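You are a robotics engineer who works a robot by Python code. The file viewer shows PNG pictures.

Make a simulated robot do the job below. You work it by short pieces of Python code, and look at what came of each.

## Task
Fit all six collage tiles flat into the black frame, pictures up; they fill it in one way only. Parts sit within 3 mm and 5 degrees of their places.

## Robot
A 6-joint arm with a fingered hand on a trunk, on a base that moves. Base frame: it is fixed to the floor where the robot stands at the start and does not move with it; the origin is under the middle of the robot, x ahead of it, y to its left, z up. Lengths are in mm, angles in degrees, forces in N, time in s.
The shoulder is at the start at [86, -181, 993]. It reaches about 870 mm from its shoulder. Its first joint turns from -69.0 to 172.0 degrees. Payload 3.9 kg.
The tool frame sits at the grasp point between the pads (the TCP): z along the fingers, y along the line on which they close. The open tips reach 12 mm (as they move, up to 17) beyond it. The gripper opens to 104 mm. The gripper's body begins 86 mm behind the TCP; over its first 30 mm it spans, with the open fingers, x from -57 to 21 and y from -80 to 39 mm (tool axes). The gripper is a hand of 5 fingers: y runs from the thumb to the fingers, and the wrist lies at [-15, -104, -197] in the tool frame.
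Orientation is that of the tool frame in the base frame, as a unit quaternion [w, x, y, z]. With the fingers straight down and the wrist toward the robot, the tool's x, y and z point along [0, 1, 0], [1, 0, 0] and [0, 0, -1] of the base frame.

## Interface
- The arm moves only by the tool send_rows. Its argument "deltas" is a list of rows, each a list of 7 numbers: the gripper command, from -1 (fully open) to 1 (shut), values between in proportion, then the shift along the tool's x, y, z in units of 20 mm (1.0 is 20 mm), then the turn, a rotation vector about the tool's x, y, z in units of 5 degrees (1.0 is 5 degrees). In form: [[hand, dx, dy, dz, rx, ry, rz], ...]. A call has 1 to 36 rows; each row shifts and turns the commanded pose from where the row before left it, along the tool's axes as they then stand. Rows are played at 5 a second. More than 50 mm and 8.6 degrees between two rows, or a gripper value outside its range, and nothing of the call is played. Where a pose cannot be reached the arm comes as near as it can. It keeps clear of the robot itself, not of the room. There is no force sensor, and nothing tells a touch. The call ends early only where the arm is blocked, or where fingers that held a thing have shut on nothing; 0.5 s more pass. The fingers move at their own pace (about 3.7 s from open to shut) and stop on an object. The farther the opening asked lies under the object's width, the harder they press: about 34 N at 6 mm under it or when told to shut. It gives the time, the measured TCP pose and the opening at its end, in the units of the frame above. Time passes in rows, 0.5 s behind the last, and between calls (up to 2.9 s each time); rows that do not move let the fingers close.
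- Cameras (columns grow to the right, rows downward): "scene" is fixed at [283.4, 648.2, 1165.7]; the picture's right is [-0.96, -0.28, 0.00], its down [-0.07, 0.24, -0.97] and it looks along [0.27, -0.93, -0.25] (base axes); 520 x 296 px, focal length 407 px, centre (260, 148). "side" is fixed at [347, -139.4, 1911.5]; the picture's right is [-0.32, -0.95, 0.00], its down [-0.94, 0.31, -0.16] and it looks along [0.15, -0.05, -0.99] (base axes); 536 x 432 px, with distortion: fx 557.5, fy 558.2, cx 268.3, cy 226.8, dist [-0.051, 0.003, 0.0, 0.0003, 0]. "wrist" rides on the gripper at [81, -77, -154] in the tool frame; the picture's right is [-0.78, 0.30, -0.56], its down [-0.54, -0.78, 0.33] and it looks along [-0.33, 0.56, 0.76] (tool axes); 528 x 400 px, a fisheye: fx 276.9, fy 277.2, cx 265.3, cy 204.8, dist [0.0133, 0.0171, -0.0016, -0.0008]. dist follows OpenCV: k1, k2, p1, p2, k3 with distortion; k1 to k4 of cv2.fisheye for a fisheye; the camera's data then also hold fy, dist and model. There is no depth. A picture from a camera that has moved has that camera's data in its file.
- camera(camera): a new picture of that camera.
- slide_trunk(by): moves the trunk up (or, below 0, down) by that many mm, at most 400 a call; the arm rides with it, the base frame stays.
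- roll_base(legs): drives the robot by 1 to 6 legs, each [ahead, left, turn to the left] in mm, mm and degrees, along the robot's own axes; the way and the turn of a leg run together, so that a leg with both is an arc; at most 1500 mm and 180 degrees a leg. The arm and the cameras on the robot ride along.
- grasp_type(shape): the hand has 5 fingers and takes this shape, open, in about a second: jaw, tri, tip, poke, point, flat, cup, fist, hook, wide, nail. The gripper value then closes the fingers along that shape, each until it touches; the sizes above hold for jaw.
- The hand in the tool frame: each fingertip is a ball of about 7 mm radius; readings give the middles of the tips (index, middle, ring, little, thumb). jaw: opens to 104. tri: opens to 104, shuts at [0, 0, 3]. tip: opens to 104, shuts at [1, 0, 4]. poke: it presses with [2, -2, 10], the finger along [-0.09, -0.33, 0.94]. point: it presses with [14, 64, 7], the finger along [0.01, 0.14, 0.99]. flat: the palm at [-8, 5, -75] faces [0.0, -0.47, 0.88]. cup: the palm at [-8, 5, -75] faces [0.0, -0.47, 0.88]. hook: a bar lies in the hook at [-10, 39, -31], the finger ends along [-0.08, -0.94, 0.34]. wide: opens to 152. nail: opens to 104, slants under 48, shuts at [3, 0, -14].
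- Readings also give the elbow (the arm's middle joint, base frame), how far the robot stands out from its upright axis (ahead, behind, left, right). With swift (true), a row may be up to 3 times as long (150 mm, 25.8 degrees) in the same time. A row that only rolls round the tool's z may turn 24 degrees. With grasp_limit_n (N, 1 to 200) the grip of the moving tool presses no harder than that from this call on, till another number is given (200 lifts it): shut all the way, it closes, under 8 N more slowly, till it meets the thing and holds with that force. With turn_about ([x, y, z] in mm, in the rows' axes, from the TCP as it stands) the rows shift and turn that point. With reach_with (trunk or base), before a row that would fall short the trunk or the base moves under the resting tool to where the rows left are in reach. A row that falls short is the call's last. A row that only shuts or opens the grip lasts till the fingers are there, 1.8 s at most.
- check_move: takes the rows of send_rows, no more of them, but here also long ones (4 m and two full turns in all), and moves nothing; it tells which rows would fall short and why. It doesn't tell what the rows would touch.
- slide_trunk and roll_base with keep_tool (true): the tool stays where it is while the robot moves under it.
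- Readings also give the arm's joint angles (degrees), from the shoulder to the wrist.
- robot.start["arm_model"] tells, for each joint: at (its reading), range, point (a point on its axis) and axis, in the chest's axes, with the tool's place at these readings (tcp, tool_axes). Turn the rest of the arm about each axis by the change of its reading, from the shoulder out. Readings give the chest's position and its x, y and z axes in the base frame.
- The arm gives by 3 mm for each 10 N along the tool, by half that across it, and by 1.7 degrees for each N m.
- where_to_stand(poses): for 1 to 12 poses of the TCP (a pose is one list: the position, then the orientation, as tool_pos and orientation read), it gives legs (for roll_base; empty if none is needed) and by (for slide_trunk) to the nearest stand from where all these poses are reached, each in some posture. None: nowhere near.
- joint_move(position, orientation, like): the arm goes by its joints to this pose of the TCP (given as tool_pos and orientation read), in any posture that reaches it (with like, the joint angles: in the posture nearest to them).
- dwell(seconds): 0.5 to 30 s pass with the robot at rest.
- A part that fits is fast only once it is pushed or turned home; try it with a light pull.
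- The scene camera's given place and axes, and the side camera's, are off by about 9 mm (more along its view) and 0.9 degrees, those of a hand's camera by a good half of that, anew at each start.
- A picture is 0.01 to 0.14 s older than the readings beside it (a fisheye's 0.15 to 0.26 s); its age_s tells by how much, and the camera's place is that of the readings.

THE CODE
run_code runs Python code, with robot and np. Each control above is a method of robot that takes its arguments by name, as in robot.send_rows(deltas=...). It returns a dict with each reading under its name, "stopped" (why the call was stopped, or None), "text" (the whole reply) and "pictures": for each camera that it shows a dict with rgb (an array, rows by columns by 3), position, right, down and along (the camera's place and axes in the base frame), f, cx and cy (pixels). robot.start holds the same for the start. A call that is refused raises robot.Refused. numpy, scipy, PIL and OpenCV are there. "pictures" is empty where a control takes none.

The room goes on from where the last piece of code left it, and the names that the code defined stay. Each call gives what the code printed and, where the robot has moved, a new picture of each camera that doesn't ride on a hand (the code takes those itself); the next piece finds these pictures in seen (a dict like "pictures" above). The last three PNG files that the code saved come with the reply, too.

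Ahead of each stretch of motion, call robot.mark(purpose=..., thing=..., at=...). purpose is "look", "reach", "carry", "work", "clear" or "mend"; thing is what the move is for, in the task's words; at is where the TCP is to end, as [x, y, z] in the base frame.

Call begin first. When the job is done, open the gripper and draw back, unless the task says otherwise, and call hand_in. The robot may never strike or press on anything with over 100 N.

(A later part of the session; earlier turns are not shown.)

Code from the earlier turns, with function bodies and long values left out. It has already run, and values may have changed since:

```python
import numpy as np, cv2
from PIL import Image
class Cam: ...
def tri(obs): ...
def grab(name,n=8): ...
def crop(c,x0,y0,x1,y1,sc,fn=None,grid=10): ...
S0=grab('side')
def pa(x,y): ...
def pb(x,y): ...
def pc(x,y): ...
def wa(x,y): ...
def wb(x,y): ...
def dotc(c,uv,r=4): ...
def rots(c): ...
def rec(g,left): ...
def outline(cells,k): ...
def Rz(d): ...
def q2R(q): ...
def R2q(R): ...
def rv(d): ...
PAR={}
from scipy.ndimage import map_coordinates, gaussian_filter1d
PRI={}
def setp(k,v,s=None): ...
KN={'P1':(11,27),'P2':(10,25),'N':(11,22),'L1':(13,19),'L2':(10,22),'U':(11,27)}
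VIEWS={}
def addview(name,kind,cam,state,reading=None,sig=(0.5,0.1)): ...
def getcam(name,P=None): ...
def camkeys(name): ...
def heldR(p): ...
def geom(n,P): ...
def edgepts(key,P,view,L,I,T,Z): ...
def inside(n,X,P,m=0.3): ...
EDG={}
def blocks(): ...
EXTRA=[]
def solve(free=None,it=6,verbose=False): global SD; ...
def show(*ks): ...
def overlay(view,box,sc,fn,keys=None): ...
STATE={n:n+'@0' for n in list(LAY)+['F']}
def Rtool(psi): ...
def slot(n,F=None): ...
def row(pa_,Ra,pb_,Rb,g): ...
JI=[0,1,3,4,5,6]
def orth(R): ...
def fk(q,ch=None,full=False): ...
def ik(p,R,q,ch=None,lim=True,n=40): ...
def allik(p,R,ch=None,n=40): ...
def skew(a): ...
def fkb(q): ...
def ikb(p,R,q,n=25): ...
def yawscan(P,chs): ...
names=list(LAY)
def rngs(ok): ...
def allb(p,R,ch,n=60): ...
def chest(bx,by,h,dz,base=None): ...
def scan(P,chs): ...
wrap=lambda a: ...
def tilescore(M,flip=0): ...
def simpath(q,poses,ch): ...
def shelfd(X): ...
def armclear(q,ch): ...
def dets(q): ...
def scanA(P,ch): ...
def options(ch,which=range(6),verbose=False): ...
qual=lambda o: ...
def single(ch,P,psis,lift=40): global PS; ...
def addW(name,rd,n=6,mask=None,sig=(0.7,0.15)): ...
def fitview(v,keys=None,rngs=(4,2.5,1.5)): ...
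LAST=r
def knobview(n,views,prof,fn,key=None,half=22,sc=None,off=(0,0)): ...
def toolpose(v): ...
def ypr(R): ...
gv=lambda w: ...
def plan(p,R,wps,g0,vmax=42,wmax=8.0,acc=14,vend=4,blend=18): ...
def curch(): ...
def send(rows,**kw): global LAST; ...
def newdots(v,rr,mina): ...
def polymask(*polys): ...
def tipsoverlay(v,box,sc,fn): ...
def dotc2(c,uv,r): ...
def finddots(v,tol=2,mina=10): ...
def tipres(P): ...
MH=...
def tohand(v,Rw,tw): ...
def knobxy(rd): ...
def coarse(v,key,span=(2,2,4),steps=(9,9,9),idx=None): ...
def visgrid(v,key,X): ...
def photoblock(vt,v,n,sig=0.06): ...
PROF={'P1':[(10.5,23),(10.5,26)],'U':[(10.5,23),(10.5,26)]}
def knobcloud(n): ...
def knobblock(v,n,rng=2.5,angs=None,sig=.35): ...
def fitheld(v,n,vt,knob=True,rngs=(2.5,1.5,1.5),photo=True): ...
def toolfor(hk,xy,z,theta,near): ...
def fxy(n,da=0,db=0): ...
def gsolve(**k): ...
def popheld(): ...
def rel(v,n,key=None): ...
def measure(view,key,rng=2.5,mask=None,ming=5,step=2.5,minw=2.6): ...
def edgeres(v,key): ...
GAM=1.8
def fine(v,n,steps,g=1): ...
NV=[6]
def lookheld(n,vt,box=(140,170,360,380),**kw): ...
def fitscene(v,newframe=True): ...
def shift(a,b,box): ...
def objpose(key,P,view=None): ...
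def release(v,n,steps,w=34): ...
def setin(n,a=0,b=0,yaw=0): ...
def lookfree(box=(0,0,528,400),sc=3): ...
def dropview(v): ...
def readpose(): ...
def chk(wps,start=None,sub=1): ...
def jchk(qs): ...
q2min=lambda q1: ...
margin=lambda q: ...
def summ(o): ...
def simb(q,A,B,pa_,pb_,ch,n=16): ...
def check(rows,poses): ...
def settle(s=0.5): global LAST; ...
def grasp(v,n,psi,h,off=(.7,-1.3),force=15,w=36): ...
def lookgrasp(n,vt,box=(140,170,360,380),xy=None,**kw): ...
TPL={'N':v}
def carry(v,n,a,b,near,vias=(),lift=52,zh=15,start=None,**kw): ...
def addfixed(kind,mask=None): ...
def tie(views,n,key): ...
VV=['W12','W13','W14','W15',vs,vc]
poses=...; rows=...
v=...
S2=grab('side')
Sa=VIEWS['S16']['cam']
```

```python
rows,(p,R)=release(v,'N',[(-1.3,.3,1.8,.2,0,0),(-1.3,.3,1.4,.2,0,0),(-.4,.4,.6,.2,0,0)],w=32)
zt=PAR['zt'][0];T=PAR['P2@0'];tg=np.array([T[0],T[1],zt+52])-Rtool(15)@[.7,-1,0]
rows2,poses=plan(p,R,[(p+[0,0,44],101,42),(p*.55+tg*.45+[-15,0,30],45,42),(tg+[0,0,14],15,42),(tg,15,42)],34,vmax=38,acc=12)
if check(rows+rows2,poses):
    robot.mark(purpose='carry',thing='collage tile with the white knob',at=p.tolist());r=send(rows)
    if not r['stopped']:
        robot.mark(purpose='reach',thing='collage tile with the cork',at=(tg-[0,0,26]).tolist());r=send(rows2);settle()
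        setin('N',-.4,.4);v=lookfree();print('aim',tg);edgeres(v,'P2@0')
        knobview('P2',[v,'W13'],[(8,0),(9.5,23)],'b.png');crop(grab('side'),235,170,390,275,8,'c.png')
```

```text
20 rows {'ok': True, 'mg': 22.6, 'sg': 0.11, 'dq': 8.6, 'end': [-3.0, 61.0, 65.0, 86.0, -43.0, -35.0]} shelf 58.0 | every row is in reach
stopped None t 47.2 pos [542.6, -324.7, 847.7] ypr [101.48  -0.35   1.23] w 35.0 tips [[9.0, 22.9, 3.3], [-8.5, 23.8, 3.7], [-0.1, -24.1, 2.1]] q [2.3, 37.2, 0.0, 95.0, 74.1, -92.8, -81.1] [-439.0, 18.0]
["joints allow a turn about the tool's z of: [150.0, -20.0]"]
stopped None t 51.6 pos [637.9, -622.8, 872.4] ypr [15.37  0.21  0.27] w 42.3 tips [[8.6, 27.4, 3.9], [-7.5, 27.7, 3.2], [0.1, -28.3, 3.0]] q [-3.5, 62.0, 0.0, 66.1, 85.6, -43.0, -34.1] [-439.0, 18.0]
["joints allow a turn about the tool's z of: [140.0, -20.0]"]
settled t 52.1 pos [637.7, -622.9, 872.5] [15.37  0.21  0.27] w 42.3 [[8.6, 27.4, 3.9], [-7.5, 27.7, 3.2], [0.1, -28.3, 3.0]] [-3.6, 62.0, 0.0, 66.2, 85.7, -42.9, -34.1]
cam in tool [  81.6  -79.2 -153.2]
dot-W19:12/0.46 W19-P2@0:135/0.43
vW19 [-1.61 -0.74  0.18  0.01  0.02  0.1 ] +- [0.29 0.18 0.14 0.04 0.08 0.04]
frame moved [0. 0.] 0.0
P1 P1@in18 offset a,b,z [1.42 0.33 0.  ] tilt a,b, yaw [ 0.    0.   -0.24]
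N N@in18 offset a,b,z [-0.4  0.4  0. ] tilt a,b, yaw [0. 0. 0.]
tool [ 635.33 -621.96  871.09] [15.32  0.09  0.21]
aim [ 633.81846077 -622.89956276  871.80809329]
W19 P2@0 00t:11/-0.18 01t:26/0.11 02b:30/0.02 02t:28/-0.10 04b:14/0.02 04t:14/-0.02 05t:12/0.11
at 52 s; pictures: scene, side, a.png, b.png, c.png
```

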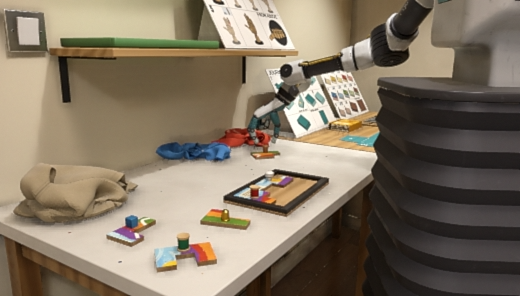

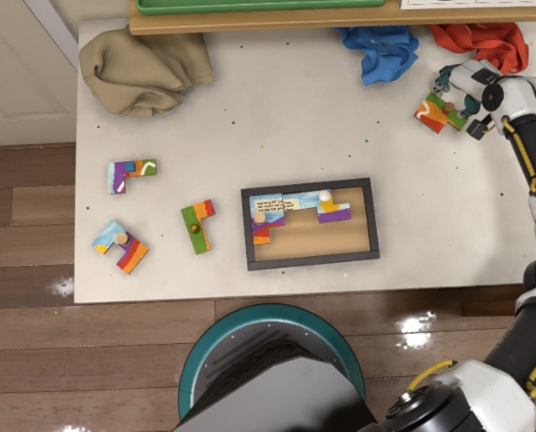

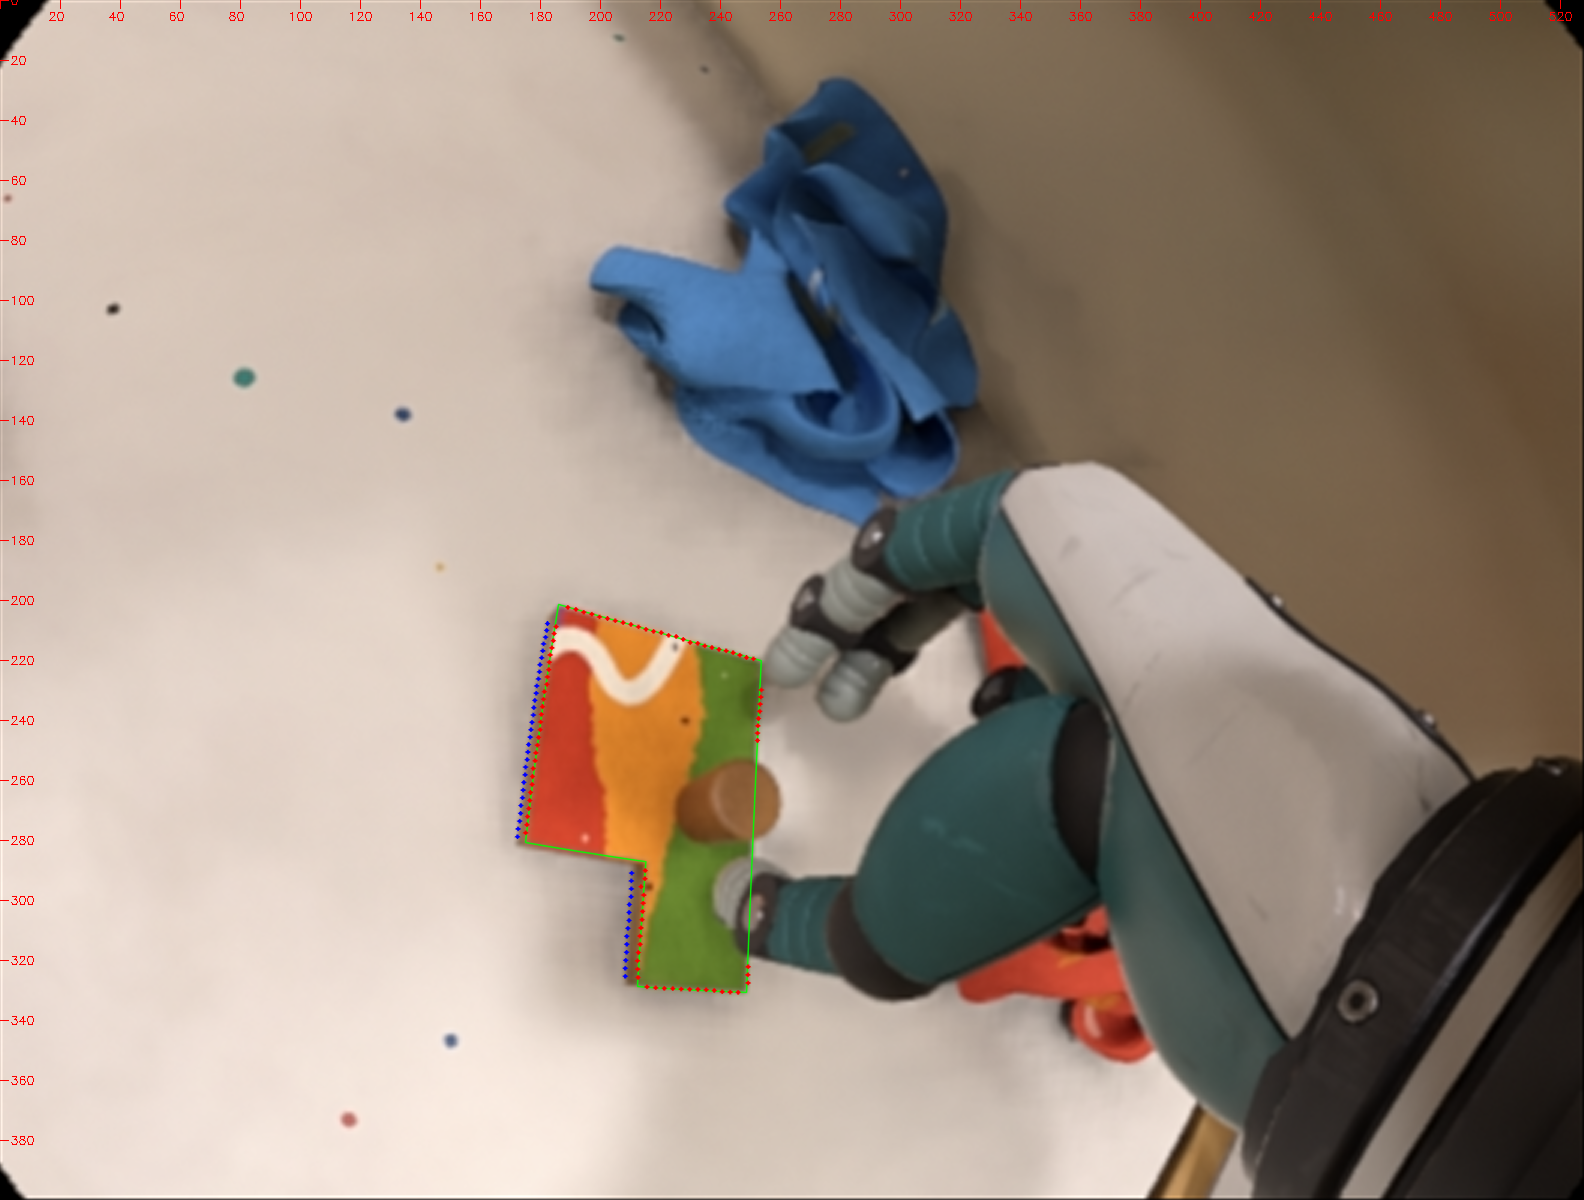

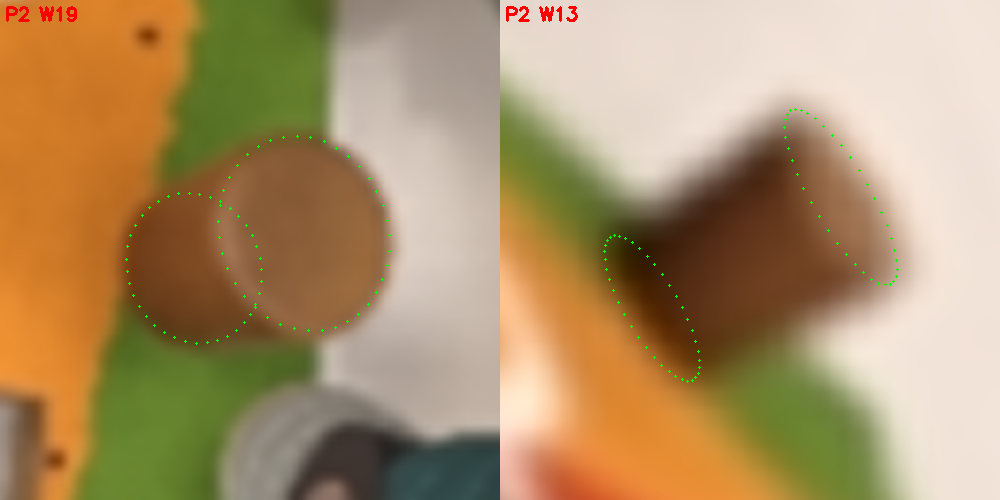

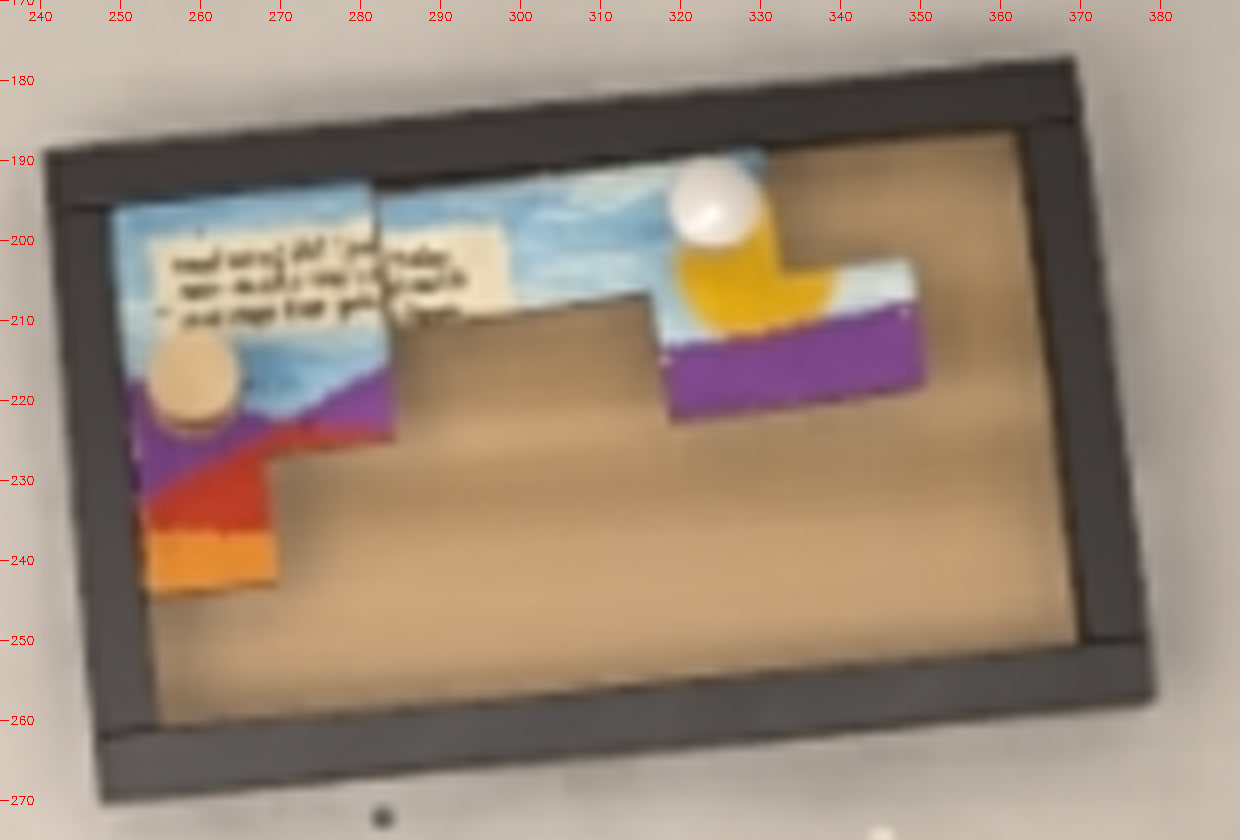

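```python
def armmask(kind='S'):
    c=getcam('S0');ch=curch();q=np.array(LAST['joint angles'])[JI];p,R,ps,ax=fk(q,ch,True);p,R=readpose();W=ps[4];F=ps[3]+ax[3]*((W-ps[3])@ax[3]);t=lambda *x:p+R@np.array(x,float)
    m=np.zeros(c.img.shape[:2],np.uint8);tp=LAST['fingertips']
    for A,B,rr in[(ps[1],ps[2],75),(ps[2],ps[3],70),(ps[3],F,52),(F-(W-F)*.3,W+(W-F)*.5,52),(t(81,-77,-165),t(81,-77,-165),32),(t(81,-77,-165),t(0,-70,-140),16),(W,t(-15,-20,-100),42),(t(0,-30,-100),t(8,30,-60),22),(t(-35,-30,-100),t(-38,30,-60),24),(t(-15,-30,-100),t(-15,35,-55),24),(t(8,32,-55),t(*tp[0]),16),(t(-10,36,-50),t(*tp[1]),18),(t(0,-45,-70),t(*tp[4]),16)]:
        for s in np.linspace(0,1,12):
            X=A*(1-s)+B*s;u=c.proj(X)[0];cv2.circle(m,(int(u[0]),int(u[1])),int(rr*558/((X-c.pos)@c.R[:,2]))+1,1,-1)
    return m>0
def sidefit(fn='c.png',rngs=(2,1.3,1)):
    h=popheld();vs=addfixed('S',armmask());S=VIEWS[vs]['state'];ins=[n for n in S if '@in' in S[n]];free=[];F0=PAR[S['F']].copy()
    for n in ['F']+ins:
        k='%s@%s%s'%(n,'' if n=='F' else 'in',vs[1:]);setp(k,PAR[S[n]],[2,2,2]);S[n]=STATE[n]=k;free.append(k)
    for rg in rngs:
        for k in free:measure(vs,k,rg,minw=0.9,step=1.5)
        solve(free)
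    F=PAR[S['F']];print('side: frame moved',(Rz(-F0[2])[:2,:2]@(F-F0)[:2]).round(2),round(F[2]-F0[2],2),F.round(2))
    for n in ins: rel(vs,n);edgeres(vs,S[n])
    overlay(vs,(235,170,390,275),9,fn);EDG.update(h);return vs
PAR[STATE['N']]+=[0,0,2];PAR[STATE['P1']][:2]=fxy('P1',0,.3);sidefit()
TPL['P2']=v;TPL['P1']='W4';PROF['P2']=[(9.9,22.6),(9.3,23.6)];KN['P2']=(10,23.6);print((knobblock(v,'P2')[1](PAR)*.35).round(1))
robot.mark(purpose='reach',thing='collage tile with the cork',at=[634,-623,845])
grasp(v,'P2',15,25.5,off=(.5,-.5),force=8,w=32);v=lookgrasp('P2',TPL['P2'])
```

```text
side: frame moved [0.23 0.53] 0.02 [ 500.47 -281.48 -103.19]
P1 P1@in20 offset a,b,z [-0.17 -0.2   0.  ] tilt a,b, yaw [0.   0.   0.29]
S20 P1@in20 01t:7/0.01 03t:7/-0.01
N N@in20 offset a,b,z [ 0.7  -0.47  0.  ] tilt a,b, yaw [0.   0.   2.09]
S20 N@in20 03t:7/-0.05 04t:7/0.04 05t:2/-0.05
[-0.2 -0.2 -0.2 -0.2 -0.3 -0.5 -0.1 -0.3 -0.3 -0.3 -0.3 -0.3 -0.1  0.  -0.2 -0.1 -0.3 -0.3 -0.4 -0.4 -0.4 -0.5 -0.4 -0.7]
4 rows {'ok': True, 'mg': 56.7, 'sg': 0.17, 'dq': 2.0, 'end': [2.0, 57.0, 59.0, 84.0, -44.0, -41.0]} shelf 56.0 | every row is in reach
stopped None t 55.0 pos [634.2, -622.6, 846.1] ypr [14.95  0.23  0.11] w 12.4 tips [[8.6, 13.0, 3.7], [-9.0, 13.0, 3.5], [0.5, -14.2, 2.8]] q [0.0, 58.0, 0.0, 61.2, 83.9, -43.5, -38.3] [-439.0, 18.0]
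["joints allow a turn about the tool's z of: [130.0, -20.0]"]
aim [ 633.3 -622.8  845.3]
cam in tool [  81.5  -77.6 -153.1]
dot-W21:10/0.72
vW21 [-0.16 -0.49 -0.96 -0.08  0.22 -0.01] +- [0.26 0.31 0.23 0.05 0.09 0.06]
frame moved [0. 0.] 0.0
P1 P1@in20 offset a,b,z [-0.17 -0.2   0.  ] tilt a,b, yaw [0.   0.   0.29]
N N@in20 offset a,b,z [ 0.7  -0.47  0.  ] tilt a,b, yaw [0.   0.   2.09]
before closing [ 0.02 -0.18 26.18 -0.1  -0.13 18.72] tips (array([-0.2       ,  0.81452206]), np.float64(15.030830737351092))
[-0.5  0.5  0.   0.   0.   3. ]
W21-P2@h21:139/0.43 photo-W21-P2@h21:12852/0.19 knob-W21-P2@h21:22/2.12
P2@h21 [-0.42  1.23 25.61 -0.5   0.5  21.82] +- [0.02 0.05 0.08 0.08 0.08 0.04]
tool [ 632.92 -622.48  845.99] [14.82  0.07  0.15]
at 55 s; pictures: scene, side, c.png, b.png
```

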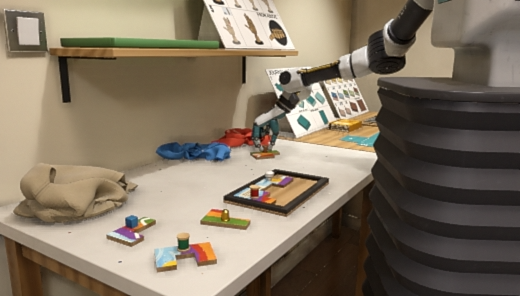

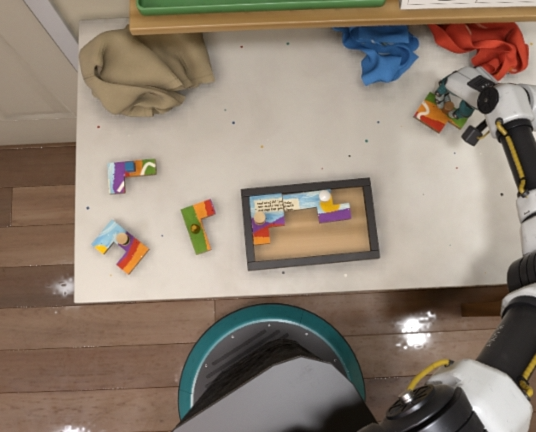

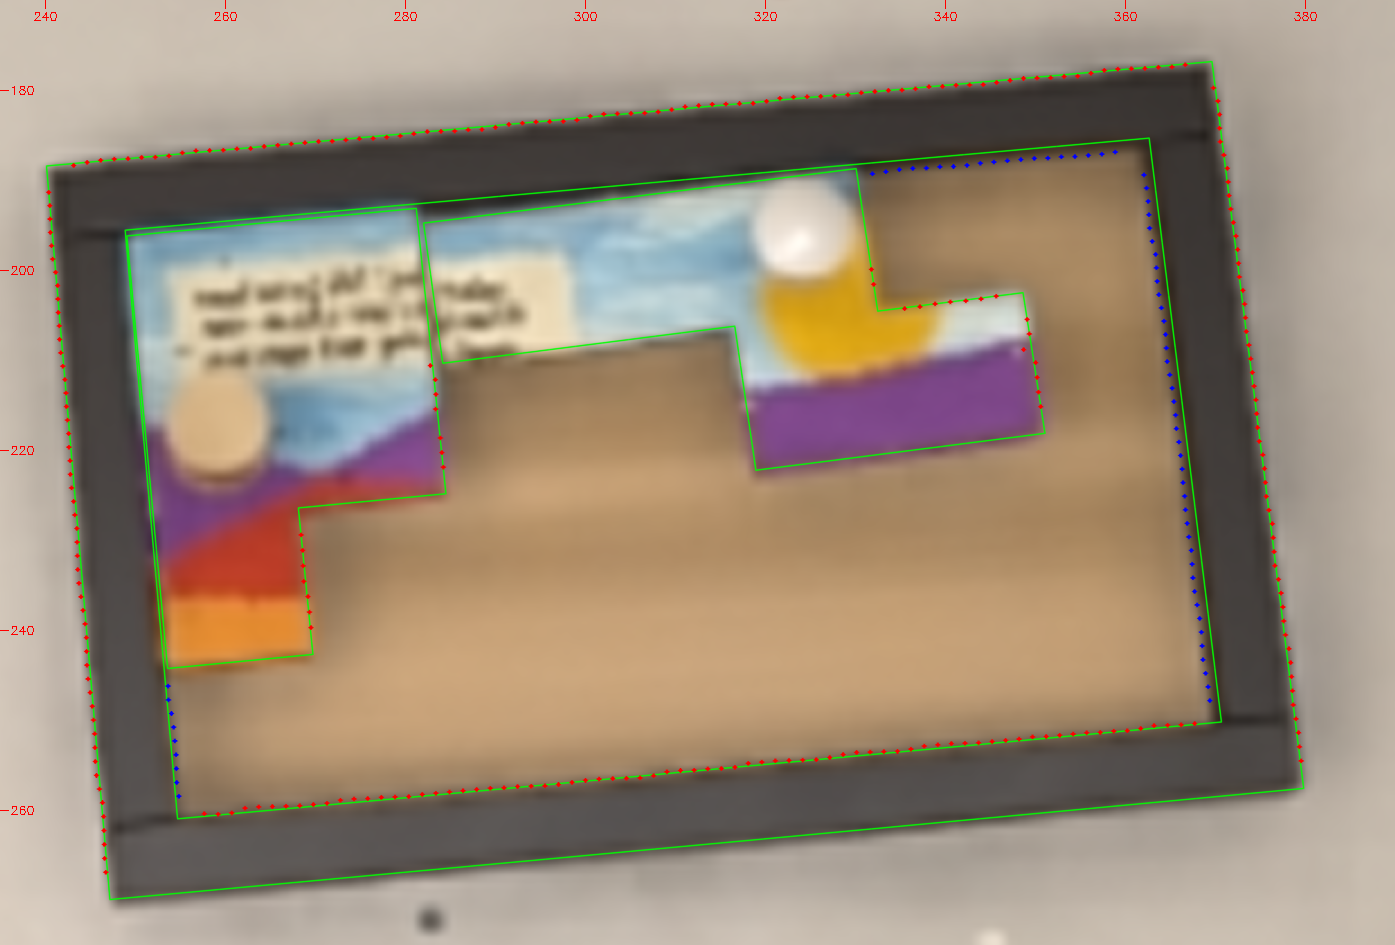

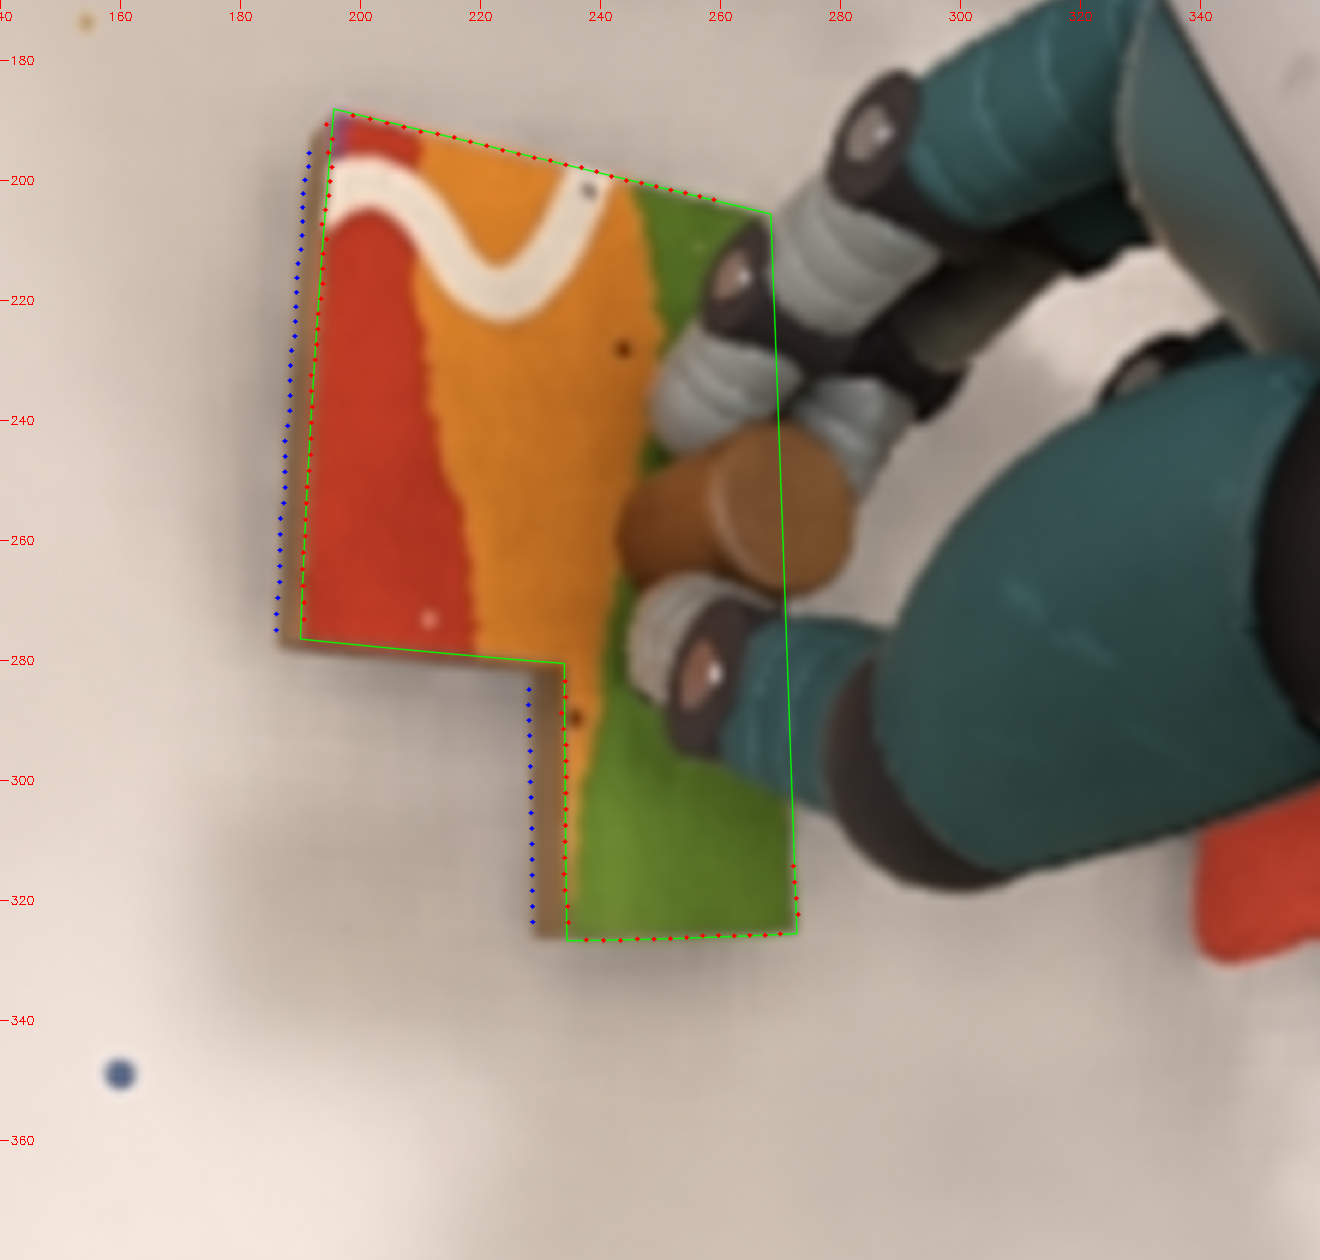

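```python
print('leg in W1',getcam('W1').onz([[32,54],[17,62],[50,68]],0).round(),'blue table corner',getcam('W15').onz([[421,62],[483,155],[345,0]],800).round(),'floor edge',getcam('W15').onz([[318,64],[262,2]],0).round())
PTS12=np.array([[*PAR[n+'@0'][:2],843] for n in names]+[[*slot(n)[:2],850] for n in names])
G2=[(x,y,h,0) for x in(80,100,120,140,160) for y in range(260,361,25) for h in(-15,-10,-5,0)]
out=[]
for g in G2:
    ch=chest(*g);r_=options(ch,[3,4,5]);r_['P2']=single(ch,PTS12[7],[-127])
    b=[max(r_[n],key=qual,default=None) for n in r_];out.append((min(qual(x) if x else -1 for x in b),np.round(g),b))
for o in sorted(out,key=lambda o:-o[0])[:8]:print(o)
```

```text
leg in W1 [[1319. 1100.    0.]
 [1190. 1123.    0.]
 [1308.  883.    0.]] blue table corner [[ 755. 1247.  800.]
 [1421. 1193.  800.]
 [ 286.  820.  800.]] floor edge [[ 317. 1976.    0.]
 [-535. 2198.    0.]]
(0.7333333333333334, array([ 80, 310,  -5,   0]), [(-10, -100, 22, 0.25, 161, 34), (-110, -34, 17, 0.25, 145, 45), (0, -47, 13, 0.16, 218, 86), (-127, 0, 9, 0.28, 169, 54)])
(0.7333333333333334, array([120, 335,  -5,   0]), [(-10, -100, 25, 0.3, 161, 53), (-120, -44, 10, 0.21, 135, 52), (0, -47, 16, 0.16, 218, 94), (-127, 0, 8, 0.32, 169, 63)])
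(0.7, array([ 80, 285,  -5,   0]), [(-10, -100, 20, 0.26, 161, 36), (-110, -34, 16, 0.26, 145, 47), (10, -37, 10, 0.21, 236, 86), (-127, 0, 7, 0.31, 169, 58)])
(0.7, array([100, 310,  -5,   0]), [(-10, -100, 22, 0.31, 161, 46), (-110, -34, 15, 0.22, 145, 53), (0, -47, 12, 0.2, 218, 90), (-127, 0, 7, 0.32, 169, 61)])
(0.6666666666666666, array([120, 310, -10,   0]), [(-10, -100, 18, 0.32, 161, 47), (-110, -34, 16, 0.27, 145, 54), (20, -27, 14, 0.15, 253, 90), (-127, 0, 8, 0.33, 169, 61)])
(0.6666666666666666, array([140, 335, -10,   0]), [(-10, -100, 21, 0.31, 161, 54), (-110, -34, 16, 0.24, 145, 59), (10, -37, 15, 0.15, 236, 95), (-127, 0, 9, 0.33, 169, 62)])
(0.6000000000000001, array([100, 285, -10,   0]), [(-10, -100, 15, 0.27, 161, 38), (-110, -34, 14, 0.3, 145, 48), (30, -17, 11, 0.14, 253, 84), (-127, 0, 8, 0.32, 169, 58)])
(0.6000000000000001, array([100, 335,   0,   0]), [(-10, -100, 26, 0.28, 161, 52), (-120, -44, 9, 0.14, 135, 52), (-20, -67, 14, 0.16, 181, 91), (-127, 0, 7, 0.3, 169, 63)])
at 55 s; pictures: none, as the robot has not moved
```

```python
p,R=toolpose(v);zt=PAR['zt'][0]
rows,poses=plan(p,R,[(p+[0,0,45],12,0),([622,-475,zt+90],-60,0)],0,vmax=36,acc=10)
if check(rows,poses):
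    robot.mark(purpose='carry',thing='collage tile with the cork',at=[*slot('P2')[:2],zt+32]);r=send(rows)
    if not r['stopped']:
        r=robot.roll_base(legs=[[7,394,-18.7]]);LAST=r;print(r['text'])
```

```text
13 rows {'ok': True, 'mg': 26.2, 'sg': 0.16, 'dq': 24.9, 'end': [1.0, 32.0, 98.0, -4.0, -89.0, 76.0]} shelf 58.0 | every row is in reach
stopped None t 58.7 pos [621.8, -476.9, 911.0] ypr [-59.62   0.25  -0.05] w 11.9 tips [[8.6, 13.0, 3.7], [-9.0, 13.0, 3.5], [0.5, -14.2, 2.8]] q [0.1, 32.6, 0.0, 99.3, -3.2, -89.3, 76.2] [-439.0, 18.0]
["joints allow a turn about the tool's z of: [50.0, -180.0]"]
clock: 61.7
tool_pos: [446.2, -219.4, 910.8]
orientation: [0.001, 0.995, 0.1, 0.002]
gripper_width: 11.8
shape: tri
fingertips: [[8.6, 13.0, 3.7], [-9.0, 13.0, 3.5], [-25.5, -4.2, -65.8], [-37.3, -4.9, -71.6], [1.4, -13.8, 2.9]]
joint angles: [0.2, 32.2, 0.0, 99.2, -3.8, -89.2, 76.1]
elbow: [111.7, -53.8, 1056.5]
trunk travel left (down, up): [-439.0, 18.0]
robot x, y, heading: [102.1, 307.1, -5.1]
stands out: [423.0, 297.0, 284.0, 552.0]
chest position: [72.7, 307.2, 1336.6]
chest axes: [[0.9962, -0.0869, -0.0015], [0.0869, 0.9962, 0.0027], [0.0013, -0.0028, 1.0]]
at 62 s; pictures: scene, side
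```

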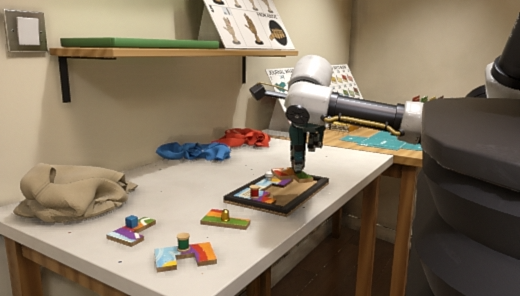

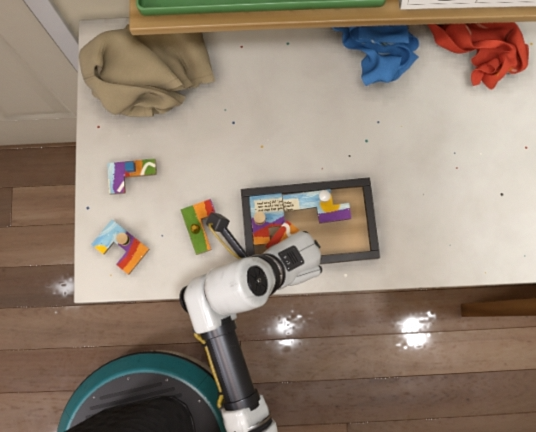

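```python
def measure(view,key,rng=2.5,mask=None,ming=5,step=2.5,minw=2.6):
    c=getcam(view);n=key.split('@')[0];R,t=objpose(key,PAR,view);rows=[];isin='@in' in key
    for l,(V,z0,z1) in enumerate(geom(n,PAR)):
        for i in range(len(V)):
            A,B=V[i],V[(i+1)%len(V)];d=(B-A)/np.linalg.norm(B-A);nw=R@np.array([d[1],-d[0],0])
            mid=R@np.r_[(A+B)/2,z1]+t;vis=(c.pos-mid)@nw>0
            uv=c.proj([R@np.r_[A,z1]+t,R@np.r_[B,z1]+t,mid,R@np.r_[(A+B)/2,z0]+t,mid+R@np.r_[d,0]]);ln=np.linalg.norm(uv[1]-uv[0])
            tg=uv[4]-uv[2];tg/=np.linalg.norm(tg);dd=uv[3]-uv[2];wd=abs(tg[0]*dd[1]-tg[1]*dd[0])
            if n=='F': zs=[1] if not vis else ([0] if l==1 and (wd>2 or view[0]!='W') else [])
            else: zs=[1] if (not vis or wd<(1.2 if isin and view[0]=='S' else .25)) else ([0,1] if wd>minw else [])
            k=int((min(ln,600)-5)/step)
            if k<1: continue
            for z in zs:
                for tt in np.linspace(3/ln,1-3/ln,k): rows.append((l,i,tt,z,vis))
    if not rows: EDG.pop((view,key),None);return 0
    rows=np.array(rows);L,I,T,Z,VS=rows[:,0].astype(int),rows[:,1].astype(int),rows[:,2],rows[:,3].astype(int),rows[:,4]>0
    X=edgepts(key,PAR,view,L,I,T,Z);uv=c.proj(X);tg=c.proj(edgepts(key,PAR,view,L,I,T+1e-3,Z))-uv
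    tg/=np.linalg.norm(tg,axis=1,keepdims=True);nm=np.c_[-tg[:,1],tg[:,0]]
    H,W=c.img.shape[:2];ok=(uv[:,0]>5)&(uv[:,0]<W-6)&(uv[:,1]>5)&(uv[:,1]<H-6)&(np.hypot(uv[:,0]-W/2,uv[:,1]-H/2)<305)
    uc=np.clip(uv,0,[W-1,H-1]);dist=np.linalg.norm(X-c.pos,axis=1)
    for n2,k2 in VIEWS[view]['state'].items():
        R2,t2=objpose(k2,PAR,view)
        for o in ((0,) if k2==key else (-2,0,2.5)):
            dr=c.ray(uc+o*nm);Q=c.pos+dr[:,None]*(dist[:,None]-np.arange(1 if k2==key else -3,160,1.0)[None])[...,None]
            ok&=~inside(n2,(Q-t2)@R2,PAR,0.3 if k2==key else 0.01).any(1)
    mask=VIEWS[view].get('mask') if mask is None else mask
    if mask is not None: ok&=~mask[uc[:,1].round().astype(int),uc[:,0].round().astype(int)]
    s=np.arange(-rng-1,rng+1.01,0.1);prof=0;lin=(np.clip(c.img,0,255)/255.)**GAM
    for a in(-1,0,1):
        q=uc[:,None]+a*tg[:,None]+nm[:,None]*s[None,:,None]
        prof=prof+np.stack([map_coordinates(lin[...,ch].astype(float),[q[...,1],q[...,0]],order=3,mode='nearest') for ch in range(3)],-1)/3
    lev=np.maximum(prof.mean((1,2)),1e-3)[:,None,None]
    g=gaussian_filter1d(prof,4,axis=1,order=1,mode='nearest')*10*255/GAM*lev**(1/GAM-1)
    gl=g@np.array([.3,.59,.11]);gm=np.sqrt(gl**2+0.3*((g-gl[...,None])**2).sum(-1))
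    pk=np.zeros_like(gm,bool);pk[:,1:-1]=(gm[:,1:-1]>=gm[:,:-2])&(gm[:,1:-1]>gm[:,2:]);pk&=abs(s)[None]<=rng
    if n=='F': pk&=gl>0
    elif '@h' not in key:
        if not isin: pk&=~((VS&(Z==1))[:,None]&(gl>.7*gm))
        pk&=~((VS&(Z==0))[:,None]&(gl<0))
    sc=gm*pk*np.exp(-0.5*(s/rng)**2);j=sc.argmax(1);ar=np.arange(len(j));ok&=(sc[ar,j]>0)&(gm[ar,j]>ming)
    if ok.sum()==0: EDG.pop((view,key),None);return 0
    EDG[(view,key)]=dict(L=L[ok],I=I[ok],T=T[ok],Z=Z[ok],VS=VS[ok],uv=(uv+nm*s[j][:,None])[ok],nm=nm[ok],sg=np.tanh(gl[ar,j]/40)[ok])
    return ok.sum()
def photos(v,ins,sig):
    B=[]
    for n in ins:
        try:
            b=photoblock(TPL[n],v,n,sig)
            if len(b[1](PAR))>600: B.append(b)
        except Exception as e: pass
    return B
def fitscene(v,newframe=True,prior=(.3,.3,.2)):
    S=VIEWS[v]['state'];free=['v'+v];F0=PAR[S['F']].copy();ins=[n for n in S if '@in' in S[n]];base=list(EXTRA)
    finddots(v,4);fitview(v,[k for k in S.values() if '@h' not in k and '@in' not in k],(4,2.5))
    if newframe:
        for n in ['F']+ins:
            k='%s@%s%s'%(n,'' if n=='F' else 'in',v[1:]);EDG.pop((v,S[n]),None);setp(k,PAR[S[n]],prior);S[n]=STATE[n]=k;free.append(k)
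    for i,rg in enumerate((2.5,1.8,1.3)):
        finddots(v,3)
        for x in S.values():
            if '@h' not in x: measure(v,x,rg)
        if newframe and i>0: EXTRA[:]=base+[(b[0]+['v'+v],)+b[1:] for b in photos(v,ins,.04)]
        solve(free,verbose=i==2)
    EXTRA[:]=base;show('v'+v);F=PAR[S['F']]
    if newframe:
        print('frame moved',(Rz(-F0[2])[:2,:2]@(F-F0)[:2]).round(2),round(F[2]-F0[2],2))
        for n in ins: rel(v,n)
def sidefit(fn='c.png',rngs=(2,1.3,1)):
    m=armmask();held=[k for k in STATE.values() if '@h' in k]
    for k in held:
        p,R=readpose();h=PAR[k];V=geom(k.split('@')[0],PAR)[0][0];mm=np.zeros(m.shape,np.uint8)
        cv2.fillPoly(mm,[getcam('S0').proj(np.c_[V,np.full(len(V),5)]@(R@heldR(h)).T+p+R@h[:3]).round().astype(np.int32)],1);m|=cv2.dilate(mm,np.ones((7,7),np.uint8))>0
    h=popheld();vs=addfixed('S',m);S=VIEWS[vs]['state'];ins=[n for n in S if '@in' in S[n]];free=[];F0=PAR[S['F']].copy();base=list(EXTRA)
    for n in ['F']+ins:
        k='%s@%s%s'%(n,'' if n=='F' else 'in',vs[1:]);setp(k,PAR[S[n]],[2,2,2]);S[n]=STATE[n]=k;free.append(k)
    for rg in rngs:
        for k in free:measure(vs,k,rg,step=1.5)
        EXTRA[:]=base+photos(vs,ins,.06);solve(free)
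    EXTRA[:]=base;F=PAR[S['F']];print('side: frame moved',(Rz(-F0[2])[:2,:2]@(F-F0)[:2]).round(2),round(F[2]-F0[2],2),F.round(2))
    for n in ins: print('   sd',SD[S[n]].round(2),end=' ');rel(vs,n)
    if fn: overlay(vs,(235,170,390,275),9,fn)
    EDG.update(h);return vs
def lookheld(n,vt,box=(140,170,360,380),side=True,sig=(1.2,.2),**kw):
    if side: sidefit(None)
    NV[0]+=1;v='W%d'%NV[0];old=STATE[n];key='%s@h%d'%(n,NV[0]);setp(key,PAR[old],[2,2,2,3,3,3]);STATE[n]=key;popheld()
    addW(v,LAST,mask=MH,sig=sig);fitheld(v,n,vt,**kw);h=popheld();fitscene(v);EDG.update(h)
    overlay(v,box,6,'b.png');rel(v,n);p,R=toolpose(v);print('tool',p.round(2),ypr(R));return v
PROF['P2']=[(10.1,22.6),(9.55,23.7)]
v=lookheld('P2',TPL['P2'],sig=(5,1),rngs=(4,2.5,1.5,1.5));overlay(v,(0,0,528,400),3,'a.png')
```

```text
side: frame moved [ 0.01 -0.11] 0.06 [ 500.36 -281.47 -103.13]
   sd [0.04 0.07 0.12] P1 P1@in22 offset a,b,z [-0.26  0.5   0.  ] tilt a,b, yaw [ 0.    0.   -0.09]
   sd [0.04 0.07 0.08] N N@in22 offset a,b,z [ 0.17 -0.77  0.  ] tilt a,b, yaw [0.   0.   2.56]
cam in tool [  81.2  -75.4 -153.4]
W23-P2@h23:128/0.62 photo-W23-P2@h23:12852/0.44 knob-W23-P2@h23:22/0.85
P2@h23 [-0.33  1.25 25.77 -1.44  0.52 21.04] +- [0.02 0.05 0.08 0.08 0.08 0.04]
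dot-W23:16/1.49 W23-L2@0:34/0.32 W23-P1@in23:37/0.39 W23-N@in23:43/0.40 W23-F@23:193/0.27 photo-W23-P1@in23:8478/0.26 photo-W23-N@in23:11271/0.22
vW23 [ 0.37 -0.84  0.89 -0.17  0.05 -0.05] +- [0.17 0.23 0.09 0.03 0.04 0.04]
frame moved [ 0.17 -0.03] -0.05
P1 P1@in23 offset a,b,z [-0.65  0.22  0.  ] tilt a,b, yaw [0.   0.   0.28]
N N@in23 offset a,b,z [ 0.22 -0.27  0.  ] tilt a,b, yaw [0.  0.  2.4]
P2 P2@h23 offset a,b,z [ 19.48 -18.4   58.38] tilt a,b, yaw [-1.47  0.48 45.6 ]
tool [ 445.88 -221.88  909.99] [-78.62  -0.    -0.02]
at 62 s; pictures: b.png, a.png
```

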